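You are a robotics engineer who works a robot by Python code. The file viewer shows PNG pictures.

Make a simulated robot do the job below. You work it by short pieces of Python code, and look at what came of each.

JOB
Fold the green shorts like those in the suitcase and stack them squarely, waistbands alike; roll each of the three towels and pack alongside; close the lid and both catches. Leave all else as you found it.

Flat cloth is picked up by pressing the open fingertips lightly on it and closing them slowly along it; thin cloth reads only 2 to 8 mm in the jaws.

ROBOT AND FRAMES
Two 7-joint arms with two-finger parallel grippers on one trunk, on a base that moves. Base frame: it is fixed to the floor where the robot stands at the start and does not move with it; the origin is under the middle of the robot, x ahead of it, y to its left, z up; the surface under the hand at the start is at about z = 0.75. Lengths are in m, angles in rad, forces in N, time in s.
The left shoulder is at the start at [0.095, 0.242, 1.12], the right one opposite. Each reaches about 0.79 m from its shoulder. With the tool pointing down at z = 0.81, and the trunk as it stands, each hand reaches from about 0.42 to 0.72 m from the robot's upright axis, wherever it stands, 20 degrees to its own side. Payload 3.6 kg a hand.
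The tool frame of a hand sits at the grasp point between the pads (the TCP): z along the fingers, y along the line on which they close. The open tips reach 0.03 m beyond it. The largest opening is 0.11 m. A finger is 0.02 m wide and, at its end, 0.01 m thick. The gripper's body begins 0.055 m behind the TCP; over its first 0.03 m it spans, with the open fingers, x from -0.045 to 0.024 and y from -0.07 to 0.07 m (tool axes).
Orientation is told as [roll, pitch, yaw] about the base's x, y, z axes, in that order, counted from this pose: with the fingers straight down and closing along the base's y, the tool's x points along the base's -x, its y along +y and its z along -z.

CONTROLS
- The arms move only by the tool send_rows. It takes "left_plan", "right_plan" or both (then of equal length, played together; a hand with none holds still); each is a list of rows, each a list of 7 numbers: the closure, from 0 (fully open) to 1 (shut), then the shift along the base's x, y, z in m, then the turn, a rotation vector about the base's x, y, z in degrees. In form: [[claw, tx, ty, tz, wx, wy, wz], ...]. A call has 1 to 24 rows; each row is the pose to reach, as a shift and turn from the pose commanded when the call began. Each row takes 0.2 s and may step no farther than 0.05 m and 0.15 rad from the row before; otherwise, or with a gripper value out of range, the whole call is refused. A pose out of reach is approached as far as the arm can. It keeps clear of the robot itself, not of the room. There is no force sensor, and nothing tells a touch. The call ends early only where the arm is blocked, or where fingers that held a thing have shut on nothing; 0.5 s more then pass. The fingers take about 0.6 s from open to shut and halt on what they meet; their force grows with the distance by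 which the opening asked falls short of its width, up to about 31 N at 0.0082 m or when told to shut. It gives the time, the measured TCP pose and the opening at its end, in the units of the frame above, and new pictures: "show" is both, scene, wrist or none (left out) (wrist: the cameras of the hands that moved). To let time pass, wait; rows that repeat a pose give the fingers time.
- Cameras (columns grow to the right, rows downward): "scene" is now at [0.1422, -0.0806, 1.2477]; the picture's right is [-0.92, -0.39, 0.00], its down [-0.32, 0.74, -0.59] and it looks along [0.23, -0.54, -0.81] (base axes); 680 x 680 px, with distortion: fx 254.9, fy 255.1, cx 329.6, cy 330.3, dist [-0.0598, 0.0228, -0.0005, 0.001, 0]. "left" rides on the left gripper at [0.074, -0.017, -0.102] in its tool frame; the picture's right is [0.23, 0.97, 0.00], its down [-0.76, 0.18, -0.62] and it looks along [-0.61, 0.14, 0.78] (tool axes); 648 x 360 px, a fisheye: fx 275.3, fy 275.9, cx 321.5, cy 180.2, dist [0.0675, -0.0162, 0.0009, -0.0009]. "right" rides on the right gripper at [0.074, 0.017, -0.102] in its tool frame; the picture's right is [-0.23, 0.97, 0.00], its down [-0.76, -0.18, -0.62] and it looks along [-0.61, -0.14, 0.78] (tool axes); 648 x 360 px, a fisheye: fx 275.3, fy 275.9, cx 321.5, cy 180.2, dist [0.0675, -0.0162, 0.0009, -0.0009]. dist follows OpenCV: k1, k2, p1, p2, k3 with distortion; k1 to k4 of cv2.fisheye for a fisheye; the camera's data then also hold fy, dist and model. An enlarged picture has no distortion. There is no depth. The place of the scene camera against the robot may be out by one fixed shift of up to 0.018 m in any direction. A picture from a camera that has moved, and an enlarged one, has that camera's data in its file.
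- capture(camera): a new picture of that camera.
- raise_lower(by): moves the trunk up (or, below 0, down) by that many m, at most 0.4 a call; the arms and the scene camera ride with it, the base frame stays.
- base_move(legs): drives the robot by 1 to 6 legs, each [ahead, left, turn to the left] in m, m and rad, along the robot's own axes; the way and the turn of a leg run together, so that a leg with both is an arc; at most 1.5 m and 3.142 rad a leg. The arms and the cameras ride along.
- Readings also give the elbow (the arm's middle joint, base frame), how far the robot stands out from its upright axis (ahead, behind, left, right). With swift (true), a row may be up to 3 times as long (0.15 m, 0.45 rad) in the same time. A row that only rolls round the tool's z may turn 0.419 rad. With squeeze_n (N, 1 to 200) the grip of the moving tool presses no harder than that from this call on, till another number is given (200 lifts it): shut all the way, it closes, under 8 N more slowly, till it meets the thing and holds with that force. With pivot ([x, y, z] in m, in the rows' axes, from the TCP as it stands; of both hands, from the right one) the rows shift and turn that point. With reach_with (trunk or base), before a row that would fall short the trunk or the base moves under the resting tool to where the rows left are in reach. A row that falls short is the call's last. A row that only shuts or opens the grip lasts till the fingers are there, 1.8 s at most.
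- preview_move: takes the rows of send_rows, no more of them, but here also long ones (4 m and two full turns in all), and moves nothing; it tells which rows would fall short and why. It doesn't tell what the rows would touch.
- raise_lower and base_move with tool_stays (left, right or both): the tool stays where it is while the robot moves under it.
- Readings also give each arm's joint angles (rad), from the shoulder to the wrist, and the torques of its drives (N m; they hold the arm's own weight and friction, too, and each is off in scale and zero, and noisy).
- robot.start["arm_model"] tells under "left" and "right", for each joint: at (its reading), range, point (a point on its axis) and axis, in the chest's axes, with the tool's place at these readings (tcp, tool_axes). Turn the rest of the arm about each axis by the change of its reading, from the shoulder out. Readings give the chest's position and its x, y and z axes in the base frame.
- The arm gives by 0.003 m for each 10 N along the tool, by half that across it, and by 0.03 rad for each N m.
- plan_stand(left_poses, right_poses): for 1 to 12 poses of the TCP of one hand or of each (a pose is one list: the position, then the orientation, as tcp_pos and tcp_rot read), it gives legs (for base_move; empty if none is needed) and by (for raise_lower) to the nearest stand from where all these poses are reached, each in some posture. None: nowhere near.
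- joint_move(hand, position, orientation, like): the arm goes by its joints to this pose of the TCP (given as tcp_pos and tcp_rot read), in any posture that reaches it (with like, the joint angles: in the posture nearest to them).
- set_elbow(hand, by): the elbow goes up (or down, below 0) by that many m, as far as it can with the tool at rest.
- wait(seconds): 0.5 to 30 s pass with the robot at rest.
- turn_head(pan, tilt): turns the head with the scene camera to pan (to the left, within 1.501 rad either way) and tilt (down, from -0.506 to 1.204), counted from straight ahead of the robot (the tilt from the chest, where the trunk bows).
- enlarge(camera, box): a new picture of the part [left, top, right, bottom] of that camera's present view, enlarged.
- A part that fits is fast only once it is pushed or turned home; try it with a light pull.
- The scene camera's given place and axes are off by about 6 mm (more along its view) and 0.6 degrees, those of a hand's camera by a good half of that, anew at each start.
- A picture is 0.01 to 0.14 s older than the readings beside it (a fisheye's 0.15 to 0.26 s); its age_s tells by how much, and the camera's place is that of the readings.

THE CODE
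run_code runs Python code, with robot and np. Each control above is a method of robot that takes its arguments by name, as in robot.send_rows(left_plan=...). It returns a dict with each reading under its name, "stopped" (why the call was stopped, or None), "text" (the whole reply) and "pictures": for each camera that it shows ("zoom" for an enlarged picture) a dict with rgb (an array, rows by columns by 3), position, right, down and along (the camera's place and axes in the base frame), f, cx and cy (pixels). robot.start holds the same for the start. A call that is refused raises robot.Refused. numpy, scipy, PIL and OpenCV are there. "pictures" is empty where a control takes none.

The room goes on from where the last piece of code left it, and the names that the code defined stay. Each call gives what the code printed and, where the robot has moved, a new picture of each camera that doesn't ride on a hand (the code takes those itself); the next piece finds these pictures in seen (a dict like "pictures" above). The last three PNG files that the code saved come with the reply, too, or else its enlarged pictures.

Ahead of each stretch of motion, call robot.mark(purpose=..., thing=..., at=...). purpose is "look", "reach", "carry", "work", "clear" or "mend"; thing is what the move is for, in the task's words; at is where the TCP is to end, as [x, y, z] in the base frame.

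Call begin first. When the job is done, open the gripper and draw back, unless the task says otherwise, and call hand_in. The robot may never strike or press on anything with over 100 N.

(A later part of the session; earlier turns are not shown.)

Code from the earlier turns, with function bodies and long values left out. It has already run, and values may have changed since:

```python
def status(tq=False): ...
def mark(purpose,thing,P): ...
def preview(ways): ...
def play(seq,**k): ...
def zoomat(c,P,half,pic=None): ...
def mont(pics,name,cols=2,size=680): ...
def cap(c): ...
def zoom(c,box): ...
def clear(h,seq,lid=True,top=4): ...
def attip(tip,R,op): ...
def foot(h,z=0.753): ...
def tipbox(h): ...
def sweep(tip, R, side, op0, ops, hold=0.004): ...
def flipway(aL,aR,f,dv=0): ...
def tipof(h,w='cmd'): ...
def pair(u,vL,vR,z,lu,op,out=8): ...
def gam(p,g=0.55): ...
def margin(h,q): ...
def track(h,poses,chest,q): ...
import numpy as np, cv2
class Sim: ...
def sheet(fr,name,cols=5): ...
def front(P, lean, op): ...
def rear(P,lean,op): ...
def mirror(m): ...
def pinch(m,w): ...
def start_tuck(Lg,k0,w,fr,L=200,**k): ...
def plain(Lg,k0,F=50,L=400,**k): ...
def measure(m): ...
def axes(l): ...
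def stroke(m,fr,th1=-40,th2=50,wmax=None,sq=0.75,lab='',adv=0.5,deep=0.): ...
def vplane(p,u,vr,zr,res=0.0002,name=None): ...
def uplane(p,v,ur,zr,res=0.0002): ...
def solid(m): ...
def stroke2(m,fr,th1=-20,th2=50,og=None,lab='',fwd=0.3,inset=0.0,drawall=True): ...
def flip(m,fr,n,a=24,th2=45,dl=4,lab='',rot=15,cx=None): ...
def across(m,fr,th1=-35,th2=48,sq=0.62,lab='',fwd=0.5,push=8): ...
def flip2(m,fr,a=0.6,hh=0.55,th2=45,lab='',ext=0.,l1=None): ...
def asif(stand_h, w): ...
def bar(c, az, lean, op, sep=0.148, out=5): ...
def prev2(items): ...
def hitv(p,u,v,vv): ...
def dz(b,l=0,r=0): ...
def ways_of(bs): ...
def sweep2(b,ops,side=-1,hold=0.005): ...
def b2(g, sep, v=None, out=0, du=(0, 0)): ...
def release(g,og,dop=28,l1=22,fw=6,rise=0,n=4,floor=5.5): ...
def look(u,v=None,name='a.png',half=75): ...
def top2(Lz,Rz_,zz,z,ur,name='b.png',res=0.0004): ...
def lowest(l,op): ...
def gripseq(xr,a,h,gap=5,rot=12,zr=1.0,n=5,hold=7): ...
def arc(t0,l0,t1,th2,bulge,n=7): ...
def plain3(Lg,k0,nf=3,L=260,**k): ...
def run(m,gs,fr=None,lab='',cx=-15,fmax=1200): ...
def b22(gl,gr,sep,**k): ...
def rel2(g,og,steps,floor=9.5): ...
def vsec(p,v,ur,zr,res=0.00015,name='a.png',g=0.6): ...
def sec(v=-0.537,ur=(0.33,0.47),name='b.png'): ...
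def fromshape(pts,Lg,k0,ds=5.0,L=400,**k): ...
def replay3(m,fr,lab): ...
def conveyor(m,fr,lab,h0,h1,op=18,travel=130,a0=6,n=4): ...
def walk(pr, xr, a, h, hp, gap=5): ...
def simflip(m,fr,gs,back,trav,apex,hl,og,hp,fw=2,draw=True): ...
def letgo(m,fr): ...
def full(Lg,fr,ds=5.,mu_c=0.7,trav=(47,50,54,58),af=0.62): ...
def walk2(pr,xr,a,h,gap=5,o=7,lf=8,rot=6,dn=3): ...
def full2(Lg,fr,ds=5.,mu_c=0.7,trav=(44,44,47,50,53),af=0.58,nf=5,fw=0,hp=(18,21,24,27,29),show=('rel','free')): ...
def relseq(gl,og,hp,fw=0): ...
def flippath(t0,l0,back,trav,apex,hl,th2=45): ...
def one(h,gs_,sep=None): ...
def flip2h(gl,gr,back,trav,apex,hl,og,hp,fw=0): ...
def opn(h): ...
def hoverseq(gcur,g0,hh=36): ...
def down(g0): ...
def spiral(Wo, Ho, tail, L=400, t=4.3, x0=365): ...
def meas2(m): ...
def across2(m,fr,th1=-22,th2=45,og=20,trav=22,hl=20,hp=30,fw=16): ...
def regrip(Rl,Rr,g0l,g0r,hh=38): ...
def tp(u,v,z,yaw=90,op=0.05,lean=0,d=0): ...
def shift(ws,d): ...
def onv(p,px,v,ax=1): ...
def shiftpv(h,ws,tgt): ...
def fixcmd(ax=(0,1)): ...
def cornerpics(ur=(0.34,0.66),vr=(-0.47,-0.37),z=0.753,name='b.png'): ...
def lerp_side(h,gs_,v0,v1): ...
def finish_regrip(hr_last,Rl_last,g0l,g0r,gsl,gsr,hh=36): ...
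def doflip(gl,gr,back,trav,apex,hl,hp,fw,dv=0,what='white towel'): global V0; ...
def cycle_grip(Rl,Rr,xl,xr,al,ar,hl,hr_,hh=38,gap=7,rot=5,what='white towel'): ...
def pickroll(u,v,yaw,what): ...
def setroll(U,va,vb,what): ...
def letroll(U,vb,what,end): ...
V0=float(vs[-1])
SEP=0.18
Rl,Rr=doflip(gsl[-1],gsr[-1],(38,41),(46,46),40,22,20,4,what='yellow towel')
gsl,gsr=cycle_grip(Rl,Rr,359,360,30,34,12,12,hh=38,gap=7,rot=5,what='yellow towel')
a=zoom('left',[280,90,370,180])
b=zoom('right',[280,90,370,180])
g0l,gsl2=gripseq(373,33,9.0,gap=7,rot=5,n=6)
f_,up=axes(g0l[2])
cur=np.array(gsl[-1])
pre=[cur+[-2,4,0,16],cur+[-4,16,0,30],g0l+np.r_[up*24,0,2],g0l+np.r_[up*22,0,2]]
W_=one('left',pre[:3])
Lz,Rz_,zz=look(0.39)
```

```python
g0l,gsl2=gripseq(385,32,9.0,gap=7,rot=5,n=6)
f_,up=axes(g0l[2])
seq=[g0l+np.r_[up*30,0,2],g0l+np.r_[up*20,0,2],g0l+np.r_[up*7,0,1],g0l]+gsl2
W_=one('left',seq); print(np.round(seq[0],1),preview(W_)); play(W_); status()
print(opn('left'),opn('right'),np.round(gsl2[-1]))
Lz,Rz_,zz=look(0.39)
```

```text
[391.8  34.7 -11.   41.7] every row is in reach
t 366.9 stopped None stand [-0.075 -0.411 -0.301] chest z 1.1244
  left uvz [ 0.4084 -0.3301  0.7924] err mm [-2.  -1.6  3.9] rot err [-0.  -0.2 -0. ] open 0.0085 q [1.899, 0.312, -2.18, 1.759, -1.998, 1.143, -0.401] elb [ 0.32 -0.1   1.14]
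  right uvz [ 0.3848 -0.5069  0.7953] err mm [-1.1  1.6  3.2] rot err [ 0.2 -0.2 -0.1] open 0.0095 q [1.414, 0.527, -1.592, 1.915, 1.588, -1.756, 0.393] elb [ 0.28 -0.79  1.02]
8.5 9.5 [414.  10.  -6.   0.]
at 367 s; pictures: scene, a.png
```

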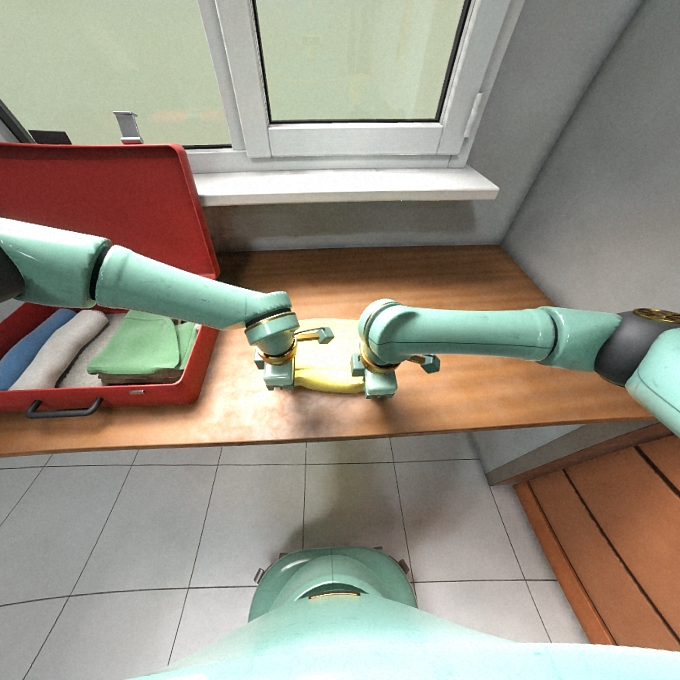

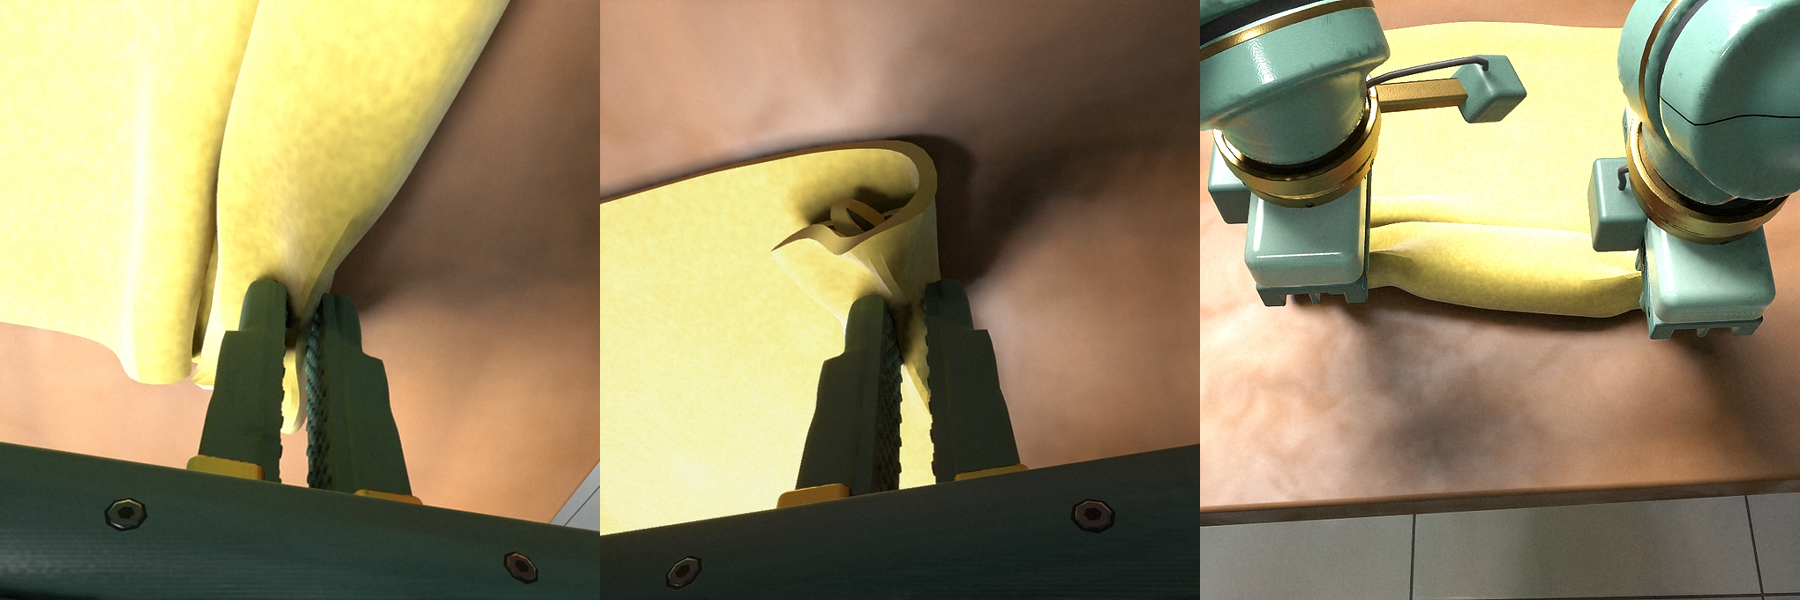

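```python
def doflip2(gl,gr,back,trav,apex,hl,hp,fw,dv=0,what='yellow towel',pre=((),())):
    global V0
    og=min(13,max(6,(opn('left')+opn('right'))/2-1))
    Pl,Pr,Rl,Rr=flip2h(gl,gr,back,trav,apex,hl,og,hp,fw=fw); n=len(Pl); W_={'left':[],'right':[]}
    for a,b in zip(*pre):
        q=b22(a,b,SEP); W_['left'].append(q[0]); W_['right'].append(q[1])
    for k,(a,b) in enumerate(zip(Pl+Rl,Pr+Rr)):
        f=np.clip((k-2)/(n-3),0,1); q=b22(a,b,SEP,v=V0+dv*f); W_['left'].append(q[0]); W_['right'].append(q[1])
    pv=preview(W_); print(np.round(Pl[-1]),np.round(Pr[-1]),pv); assert 'every row' in pv
    mark('work',what,W_['right'][len(pre[0])+n-1][0]); play(W_); V0+=dv; status(); return Rl,Rr
gl=np.array(gsl2[-1]); gr=np.array(gsr[-1])
pre=([gl+[-9,4,0,0],gl+[-22,5,0,0]],[gr+[0,2,0,0],gr+[-1,3,0,0]])
Rl,Rr=doflip2(pre[0][-1],pre[1][-1],(38,36),(47,46),42,24,23,5,dv=-0.003,pre=pre)
Lz,Rz_,zz=look(0.39); top2(Lz,Rz_,zz,0.762,(0.34,0.60))
```

```text
[396.  24.  45.   0.] [395.  24.  45.   0.] every row is in reach
t 370.4 stopped None stand [-0.075 -0.411 -0.301] chest z 1.1239
  left uvz [ 0.4203 -0.3326  0.8007] err mm [-0.4 -1.1  0.2] rot err [-0.   0.1  0.1] open 0.0418 q [1.864, 0.295, -2.108, 1.578, -1.763, 1.276, -0.719] elb [ 0.32 -0.1   1.13]
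  right uvz [ 0.4199 -0.5112  0.802 ] err mm [0.1 0.3 0.5] rot err [0.2 0.  0.1] open 0.0418 q [1.477, 0.454, -1.56, 1.616, 1.913, -1.791, 0.152] elb [ 0.3  -0.76  1.03]
at 370 s; pictures: scene, a.png, b.png
```

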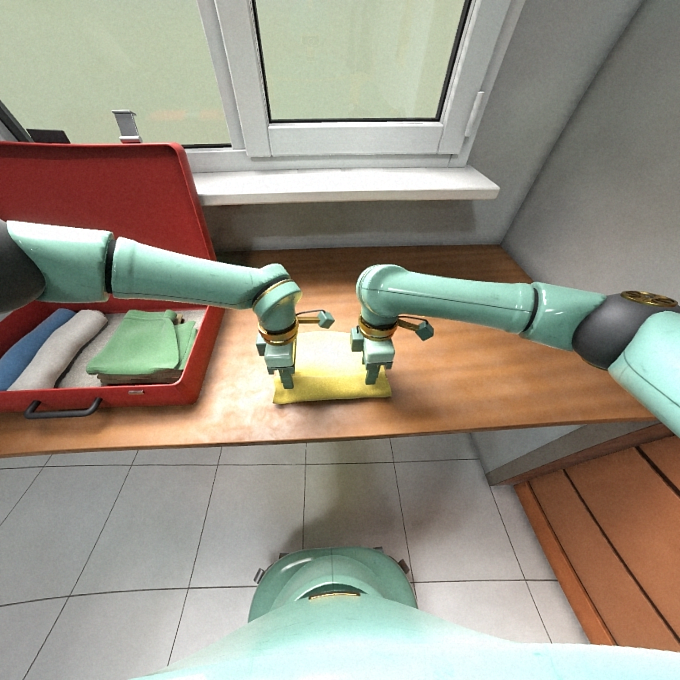

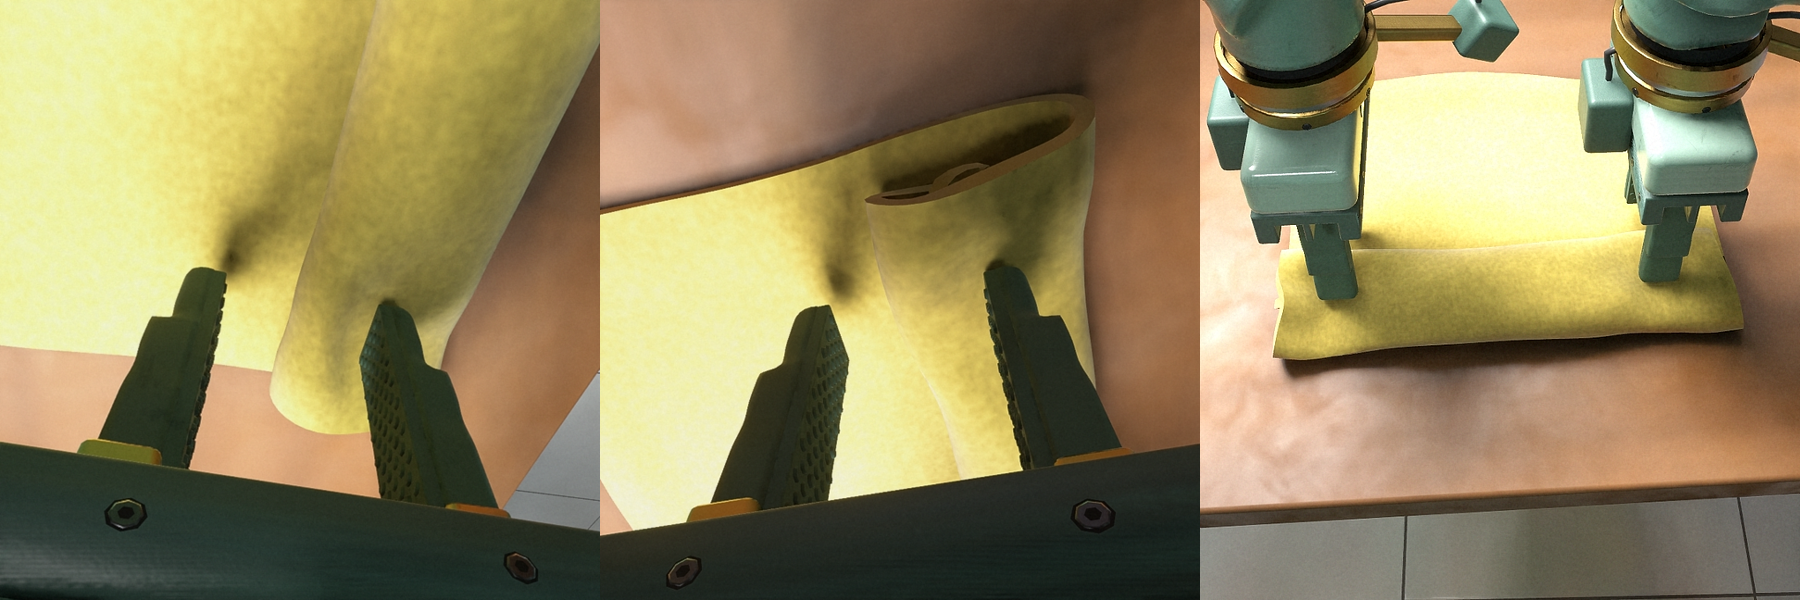

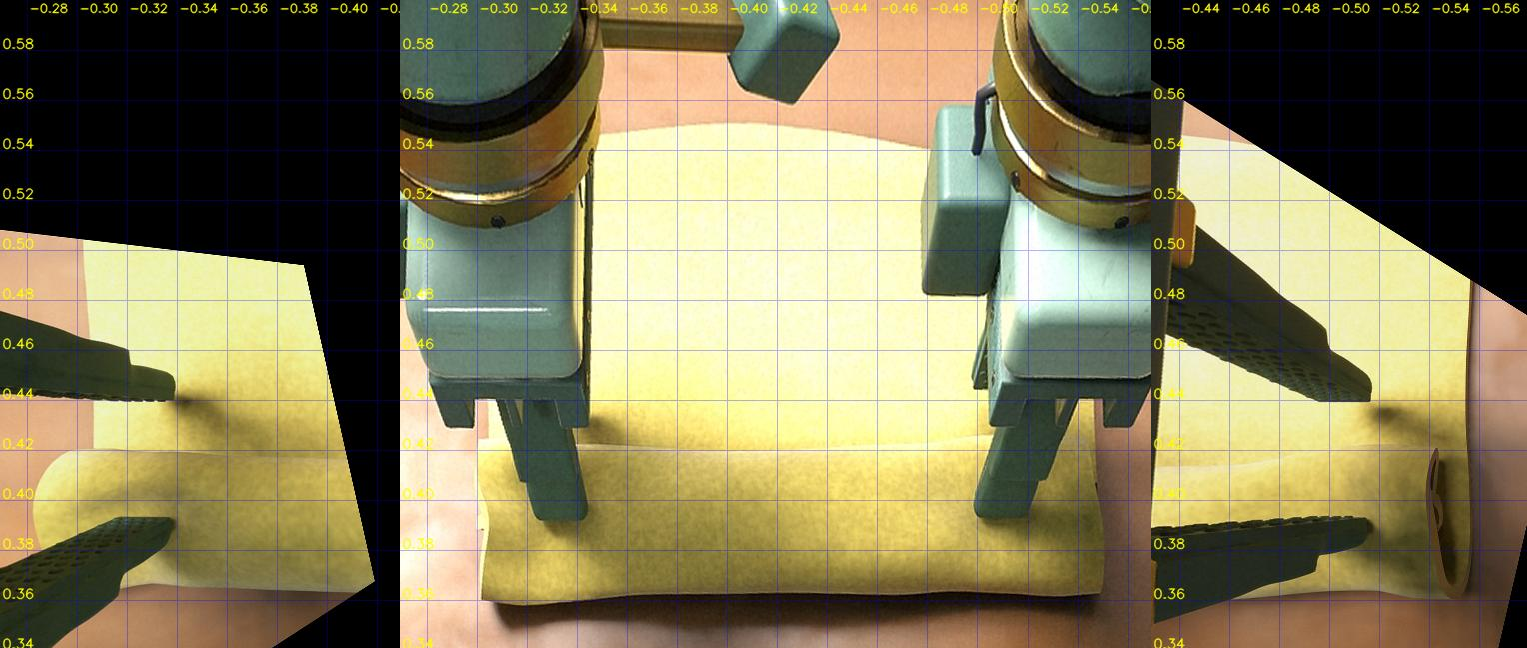

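```python
gsl,gsr=cycle_grip(Rl,Rr,359,360,37,37,12,13.5,hh=42,gap=7,rot=4,what='yellow towel')
print(opn('left'),opn('right'),np.round(gsl[-1]),np.round(gsr[-1]))
Lz,Rz_,zz=look(0.39)
```

```text
t 374.8 stopped None stand [-0.075 -0.411 -0.301] chest z 1.124
  left uvz [ 0.3859 -0.3332  0.7936] err mm [-1.9 -1.7  2.5] rot err [-0.2 -0.1 -0.2] open 0.0065 q [1.906, 0.323, -2.183, 1.883, -2.142, 1.161, -0.241] elb [ 0.32 -0.09  1.14]
  right uvz [ 0.3863 -0.5108  0.7959] err mm [-1.8  0.7  2.5] rot err [0.3 0.  0.2] open 0.013 q [1.449, 0.543, -1.634, 1.936, 1.559, -1.712, 0.393] elb [ 0.28 -0.79  1.03]
6.5 13.0 [393.  12.  -9.   0.] [394.  14. -11.   0.]
at 375 s; pictures: scene, a.png
```

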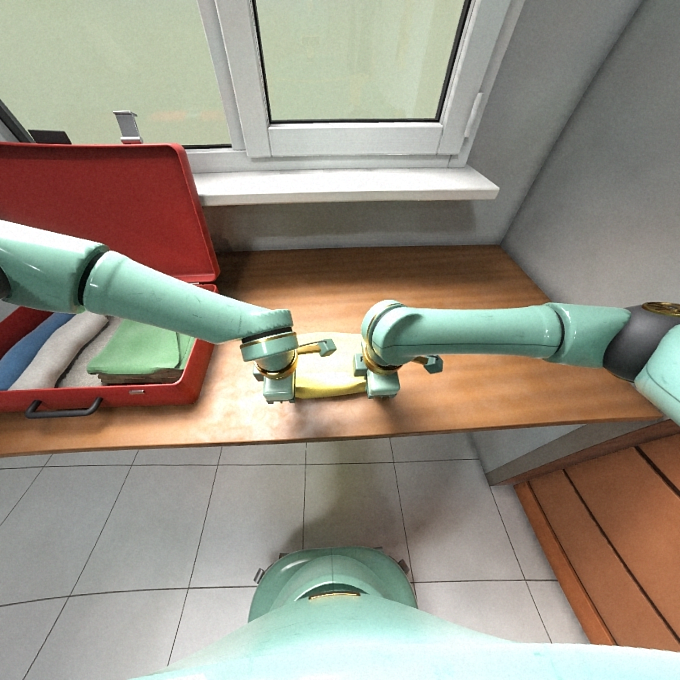

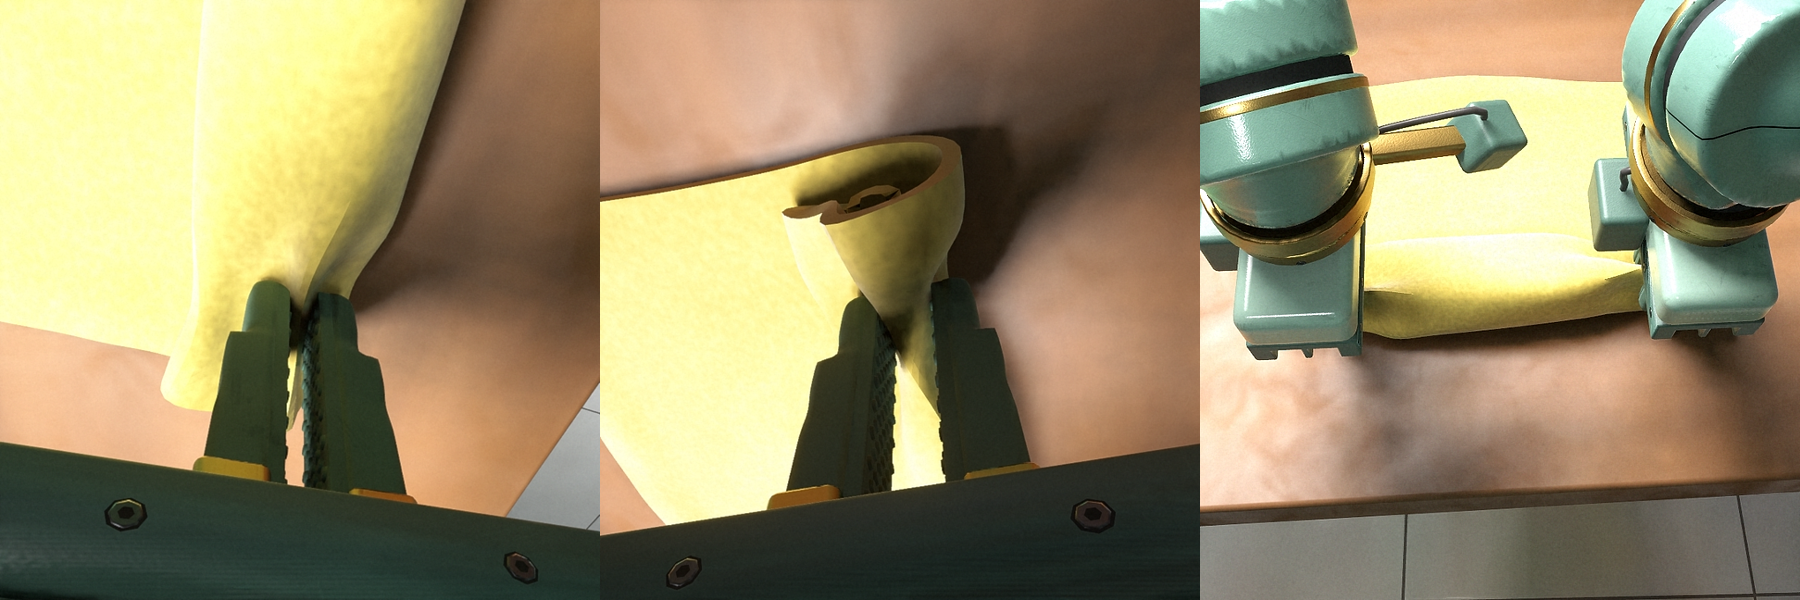

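```python
Rl,Rr=doflip2(gsl[-1],gsr[-1],(39,40),(49,49),45,26,26,6,dv=0)
Lz,Rz_,zz=look(0.39); top2(Lz,Rz_,zz,0.762,(0.34,0.56))
```

```text
[398.  26.  45.   0.] [398.  26.  45.   0.] every row is in reach
t 378.0 stopped None stand [-0.075 -0.411 -0.301] chest z 1.124
  left uvz [ 0.4234 -0.332   0.8031] err mm [-0.5 -0.5 -0.3] rot err [-0.1  0.2 -0. ] open 0.0427 q [1.854, 0.302, -2.089, 1.566, -1.773, 1.295, -0.742] elb [ 0.32 -0.1   1.13]
  right uvz [ 0.4244 -0.511   0.8043] err mm [ 0.5  0.5 -0.1] rot err [0.1 0.  0.1] open 0.043 q [1.456, 0.445, -1.522, 1.597, 1.915, -1.831, 0.154] elb [ 0.29 -0.76  1.03]
at 378 s; pictures: scene, a.png, b.png
```

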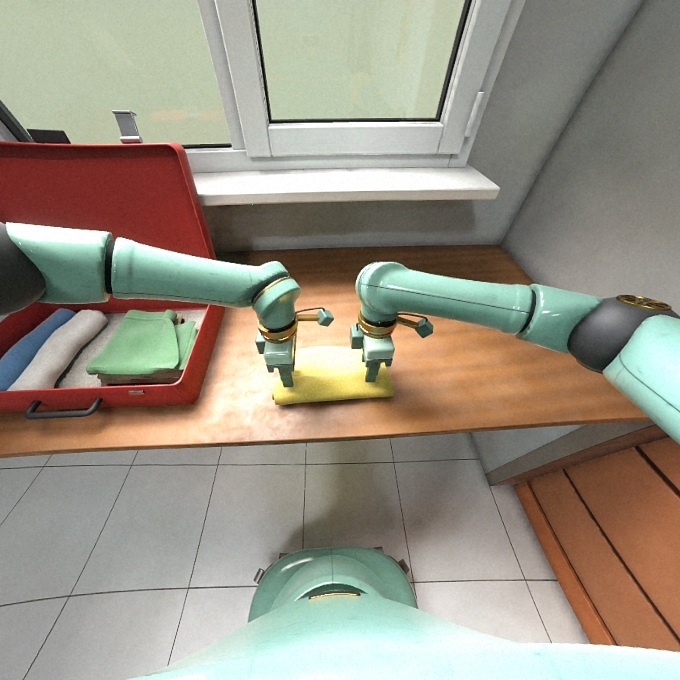

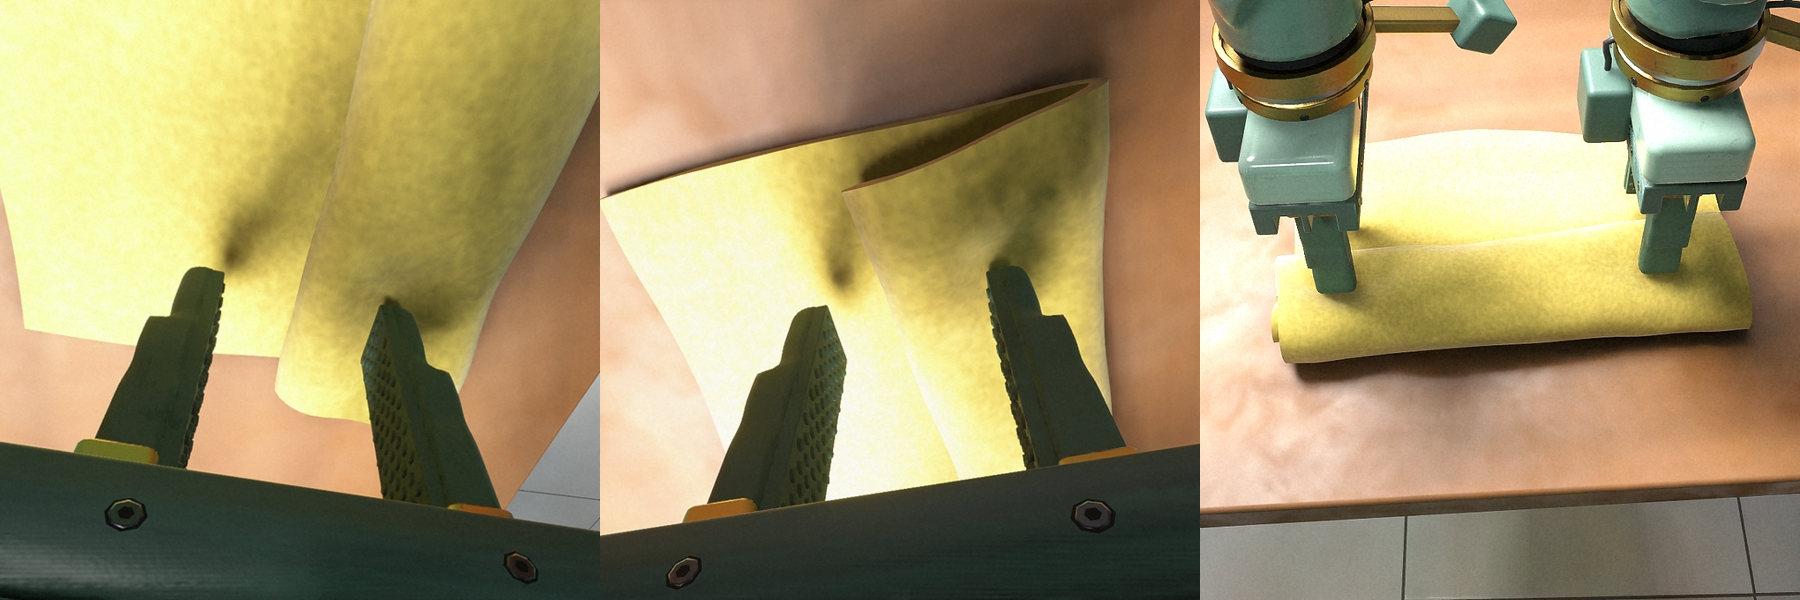

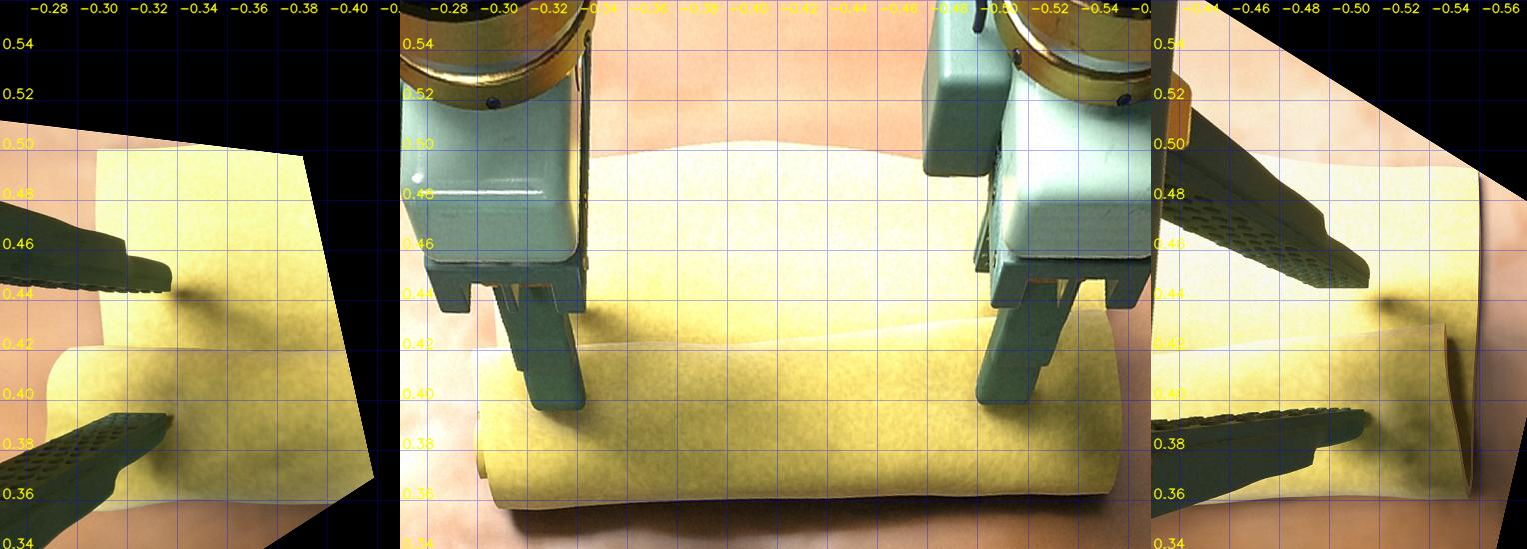

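```python
gsl,gsr=cycle_grip(Rl,Rr,356,359,42,43,13,14.5,hh=44,gap=7,rot=4,what='yellow towel')
print(opn('left'),opn('right'),np.round(gsl[-1]),np.round(gsr[-1]))
Lz,Rz_,zz=look(0.39)
```

```text
t 382.2 stopped None stand [-0.075 -0.411 -0.301] chest z 1.124
  left uvz [ 0.3885 -0.3327  0.7939] err mm [-1.4 -1.2  1.8] rot err [-0.2 -0.3 -0. ] open 0.0139 q [1.892, 0.333, -2.166, 1.878, -2.154, 1.18, -0.258] elb [ 0.32 -0.09  1.14]
  right uvz [ 0.3921 -0.5105  0.7967] err mm [-1.2  1.   2.3] rot err [-0.1 -0.4  0.3] open 0.0086 q [1.421, 0.534, -1.593, 1.911, 1.566, -1.747, 0.377] elb [ 0.28 -0.79  1.02]
13.899999999999999 8.6 [395.  13.  -9.   0.] [399.  15. -10.   0.]
at 382 s; pictures: scene, a.png
```

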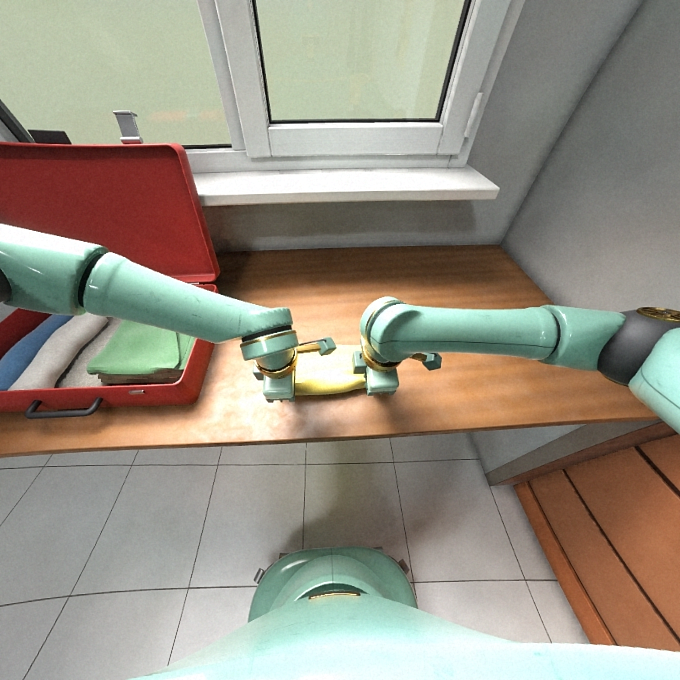

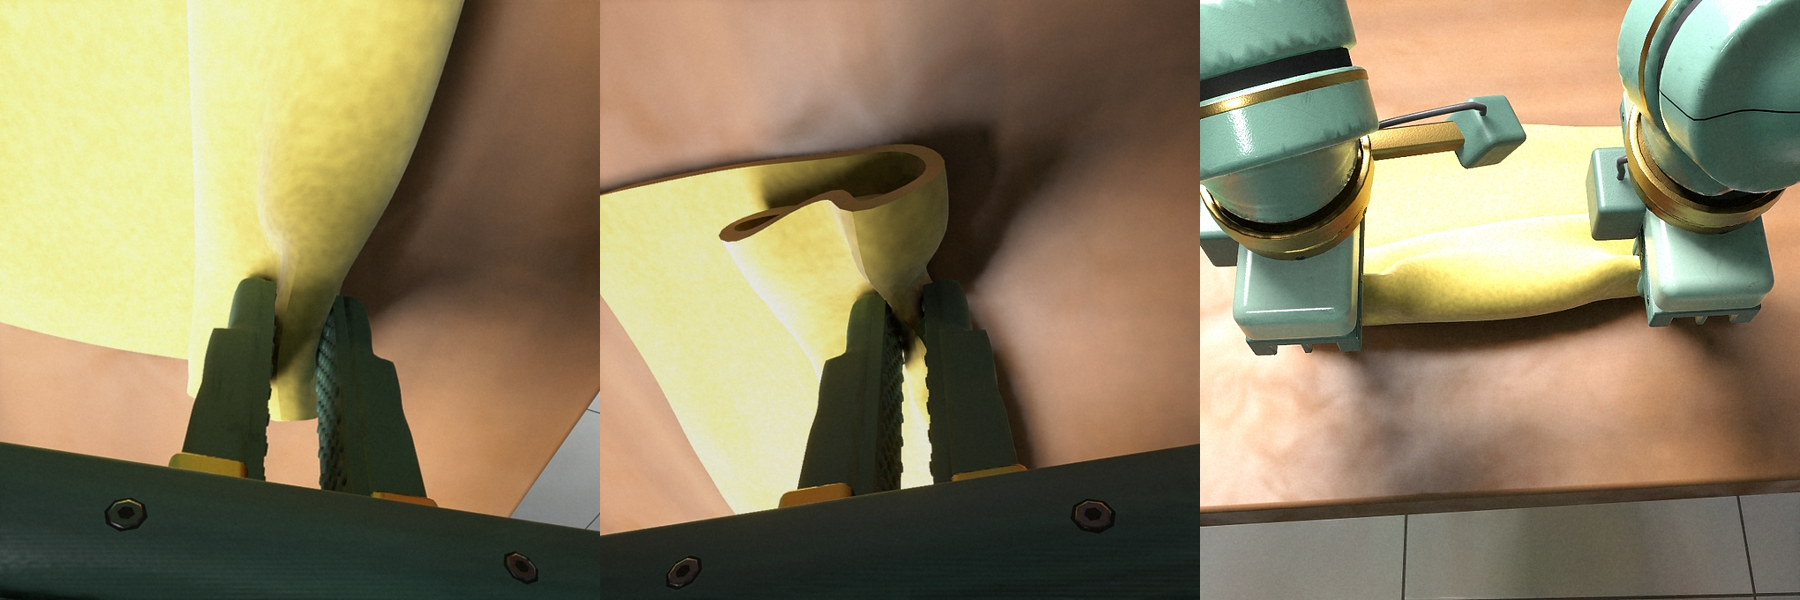

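```python
Rl,Rr=doflip2(gsl[-1],gsr[-1],(39,43),(48,48),44,27,28,6,dv=-0.004)
Lz,Rz_,zz=look(0.39); top2(Lz,Rz_,zz,0.762,(0.34,0.52))
```

```text
[399.  27.  45.   0.] [399.  27.  45.   0.] every row is in reach
t 385.2 stopped None stand [-0.075 -0.411 -0.301] chest z 1.1236
  left uvz [ 0.4247 -0.3367  0.8056] err mm [-0.4 -1.2  0.2] rot err [-0.2 -0.1 -0.2] open 0.0446 q [1.836, 0.304, -2.049, 1.56, -1.812, 1.333, -0.749] elb [ 0.32 -0.1   1.12]
  right uvz [ 0.4247 -0.515   0.8069] err mm [-0.4  0.5  0.5] rot err [0.1 0.1 0.1] open 0.0439 q [1.449, 0.457, -1.503, 1.604, 1.922, -1.852, 0.155] elb [ 0.29 -0.76  1.03]
at 385 s; pictures: scene, a.png, b.png
```

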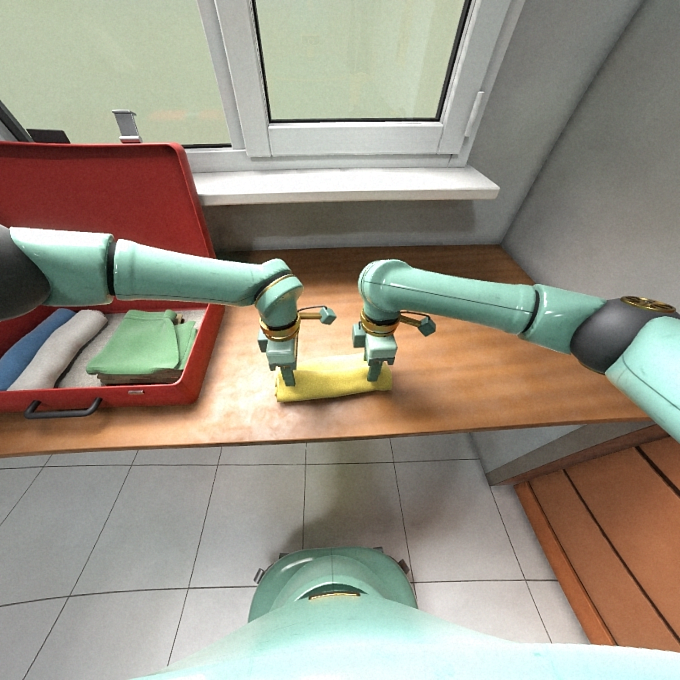

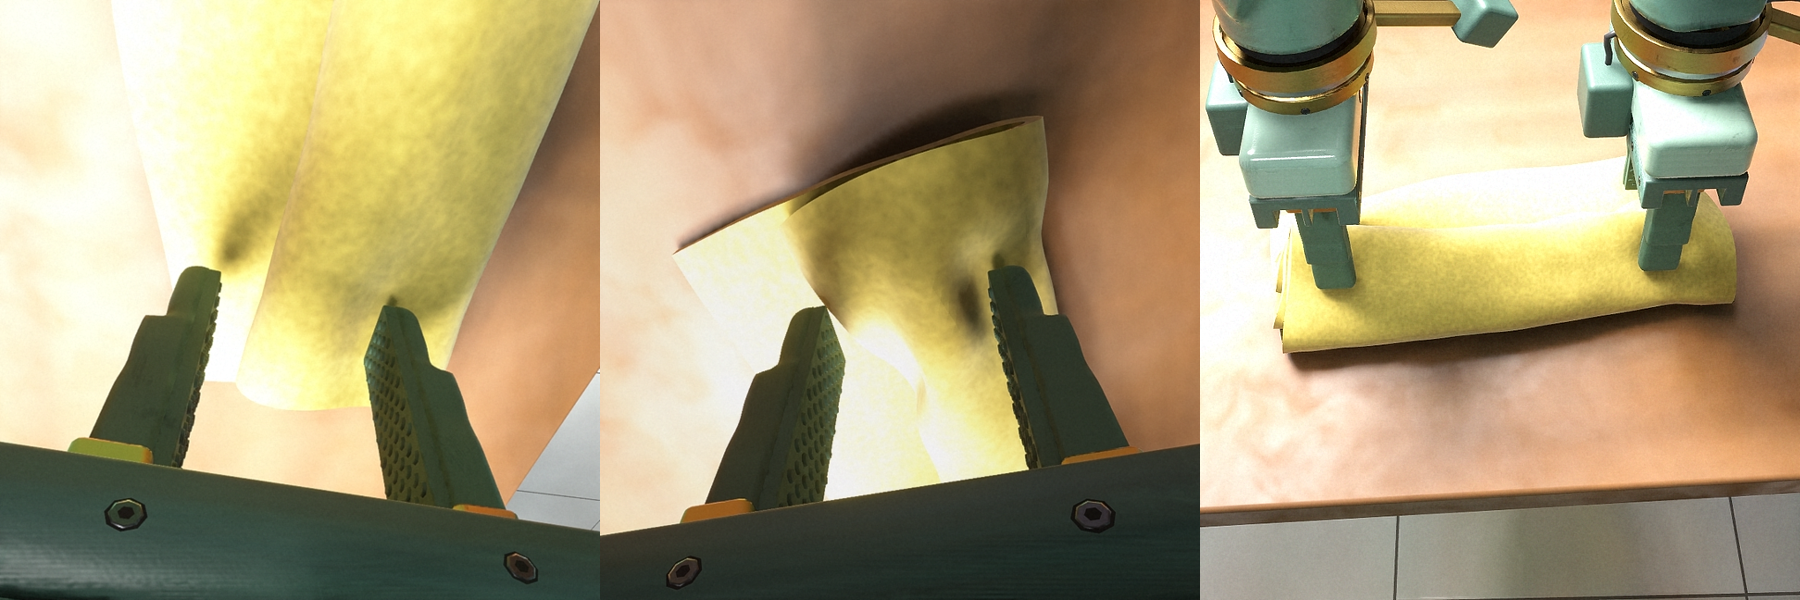

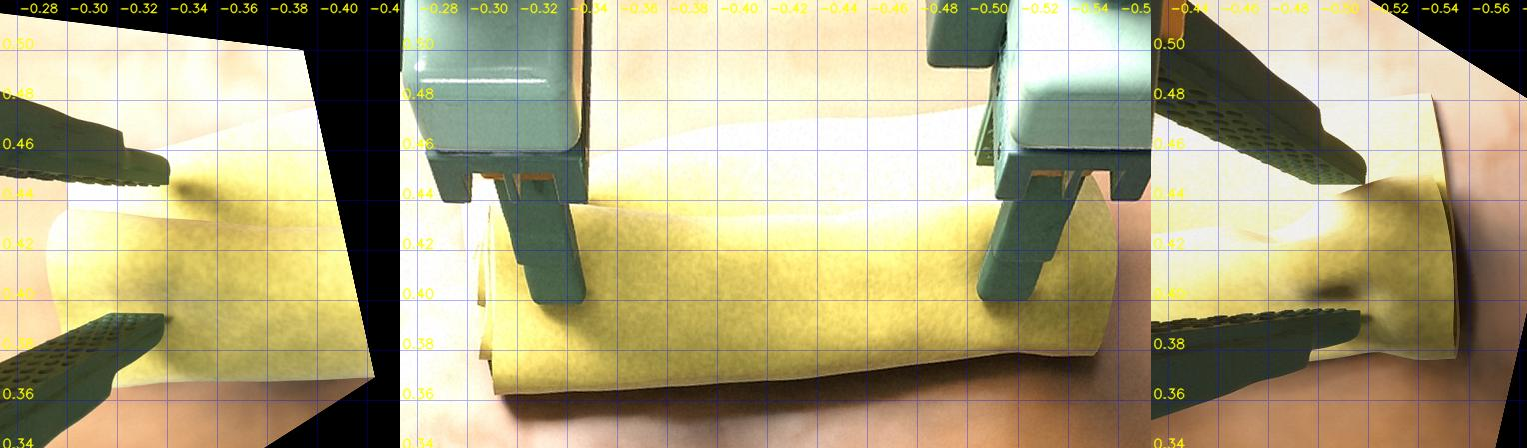

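```python
gsl,gsr=cycle_grip(Rl,Rr,362,375,46,46,13.5,14.5,hh=44,gap=7,rot=4,what='yellow towel')
print(opn('left'),opn('right'),np.round(gsl[-1]),np.round(gsr[-1]))
Lz,Rz_,zz=look(0.40)
```

```text
t 389.7 stopped None stand [-0.075 -0.411 -0.301] chest z 1.1244
  left uvz [ 0.3974 -0.3374  0.7968] err mm [-2.7 -1.9  4.2] rot err [-0.1 -0.3 -0.1] open 0.0094 q [1.874, 0.326, -2.135, 1.831, -2.131, 1.204, -0.318] elb [ 0.32 -0.09  1.13]
  right uvz [ 0.4111 -0.5145  0.7964] err mm [-1.6  1.   1.9] rot err [ 0.1 -0.2  0.1] open 0.013 q [1.403, 0.525, -1.546, 1.831, 1.588, -1.747, 0.293] elb [ 0.28 -0.78  1.02]
9.4 13.0 [405.  14.  -9.   0.] [418.  15.  -9.   0.]
at 390 s; pictures: scene, a.png
```

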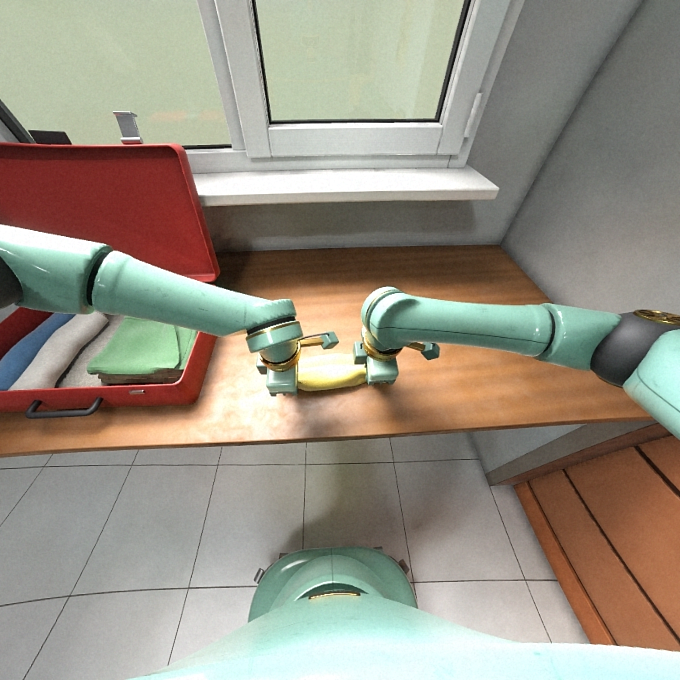

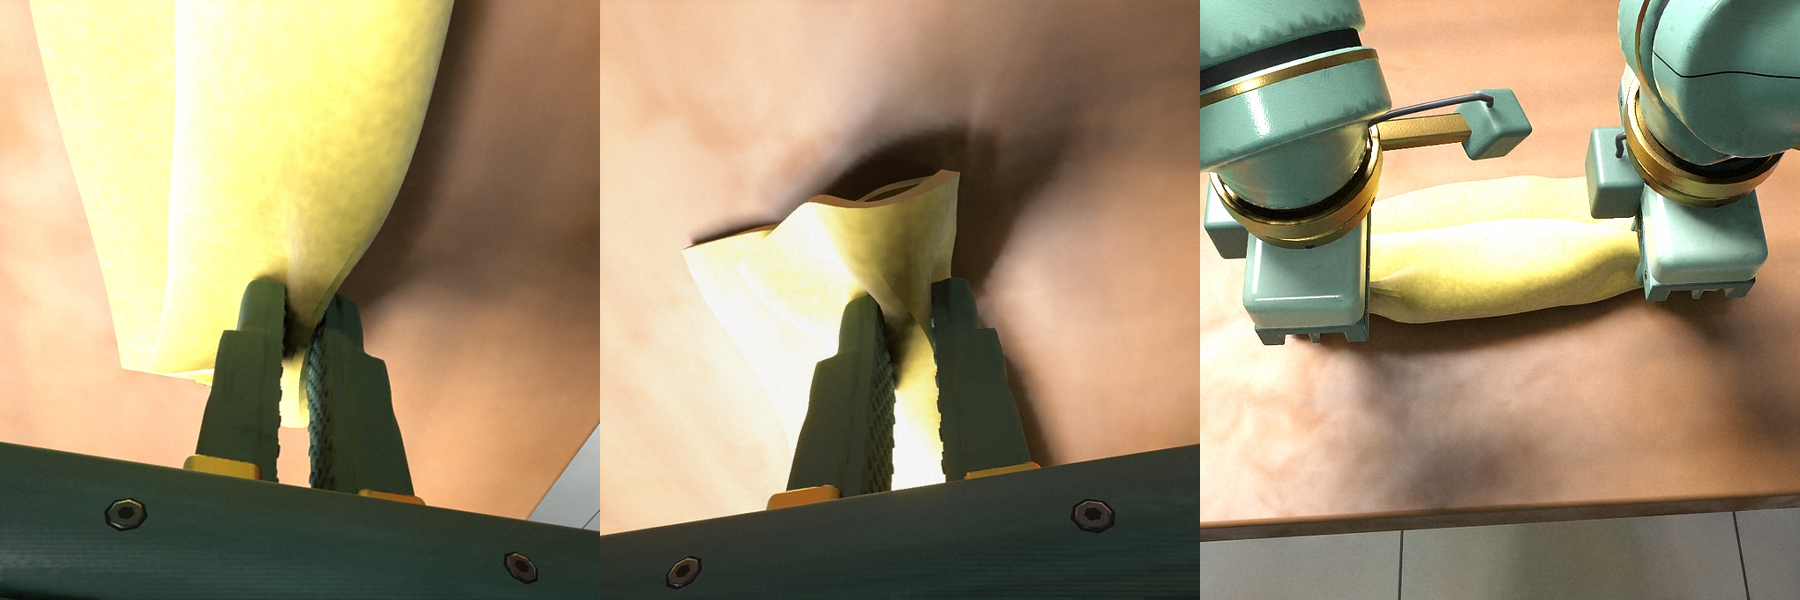

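```python
gl=np.array(gsl[-1]); gr=np.array(gsr[-1])
pre=([gl+[-4,3,0,0]],[gr+[-14,3,0,0]])
Rl,Rr=doflip2(pre[0][-1],pre[1][-1],(46,48),(52,52),43,28,30,6,dv=0,pre=pre)
Lz,Rz_,zz=look(0.39); top2(Lz,Rz_,zz,0.762,(0.33,0.50))
```

```text
[402.  28.  45.   0.] [403.  28.  45.   0.] every row is in reach
t 392.9 stopped None stand [-0.075 -0.411 -0.301] chest z 1.1244
  left uvz [ 0.4275 -0.3367  0.8072] err mm [-0.6 -1.2 -0.2] rot err [ 0.1 -0.2 -0.2] open 0.0446 q [1.827, 0.3, -2.039, 1.546, -1.824, 1.351, -0.759] elb [ 0.32 -0.1   1.12]
  right uvz [ 0.4296 -0.5153  0.8085] err mm [0.6 0.2 0.1] rot err [-0.1 -0.2  0.1] open 0.0443 q [1.426, 0.447, -1.464, 1.585, 1.913, -1.888, 0.155] elb [ 0.29 -0.76  1.02]
at 393 s; pictures: scene, a.png, b.png
```

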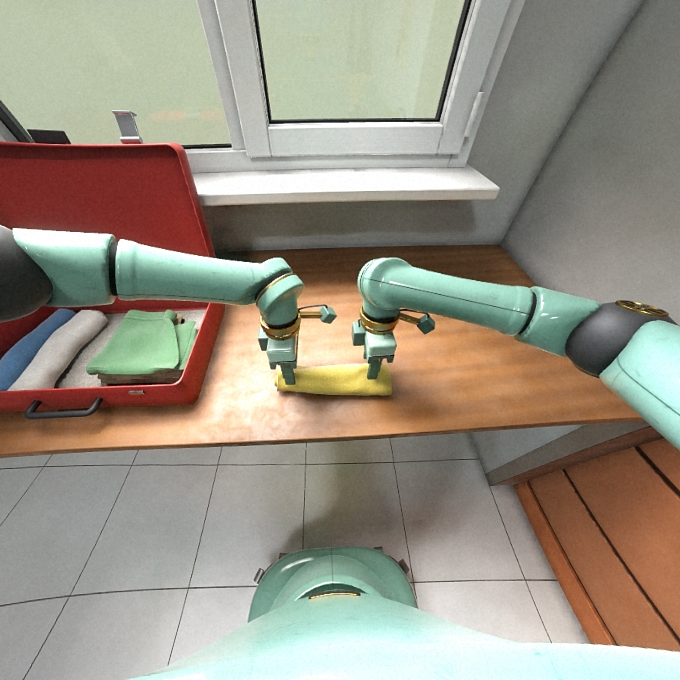

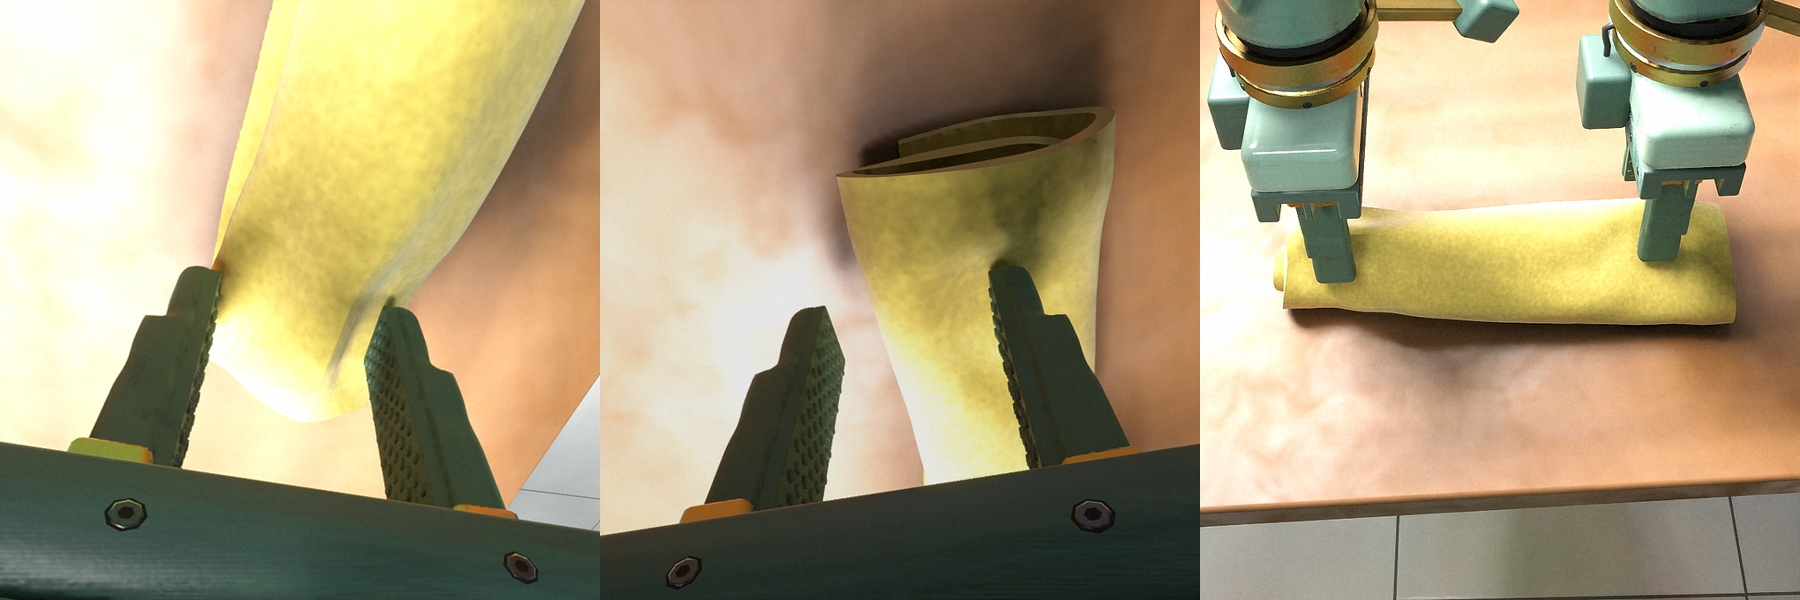

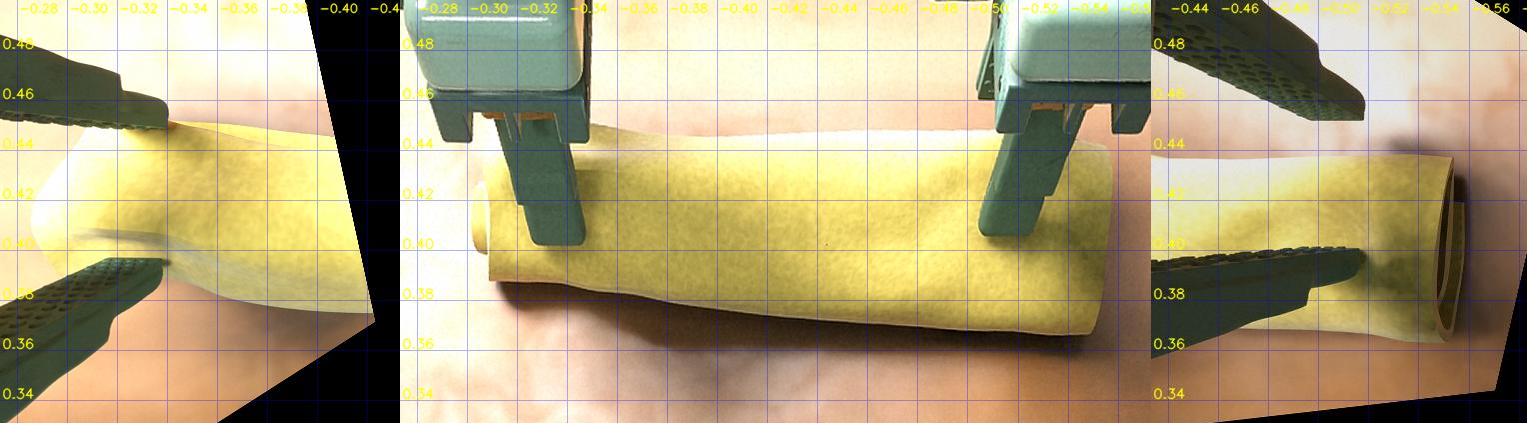

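```python
a=zoom('left',[250,40,430,220]); b=zoom('right',[270,30,430,190]); c=zoomat('scene',[0.41,-0.33,0.77],28); d=zoomat('scene',[0.41,-0.53,0.77],28)
mont([a,b,c,d],'a.png',cols=2,size=700)
```

```text
at 393 s; pictures: a.png
```

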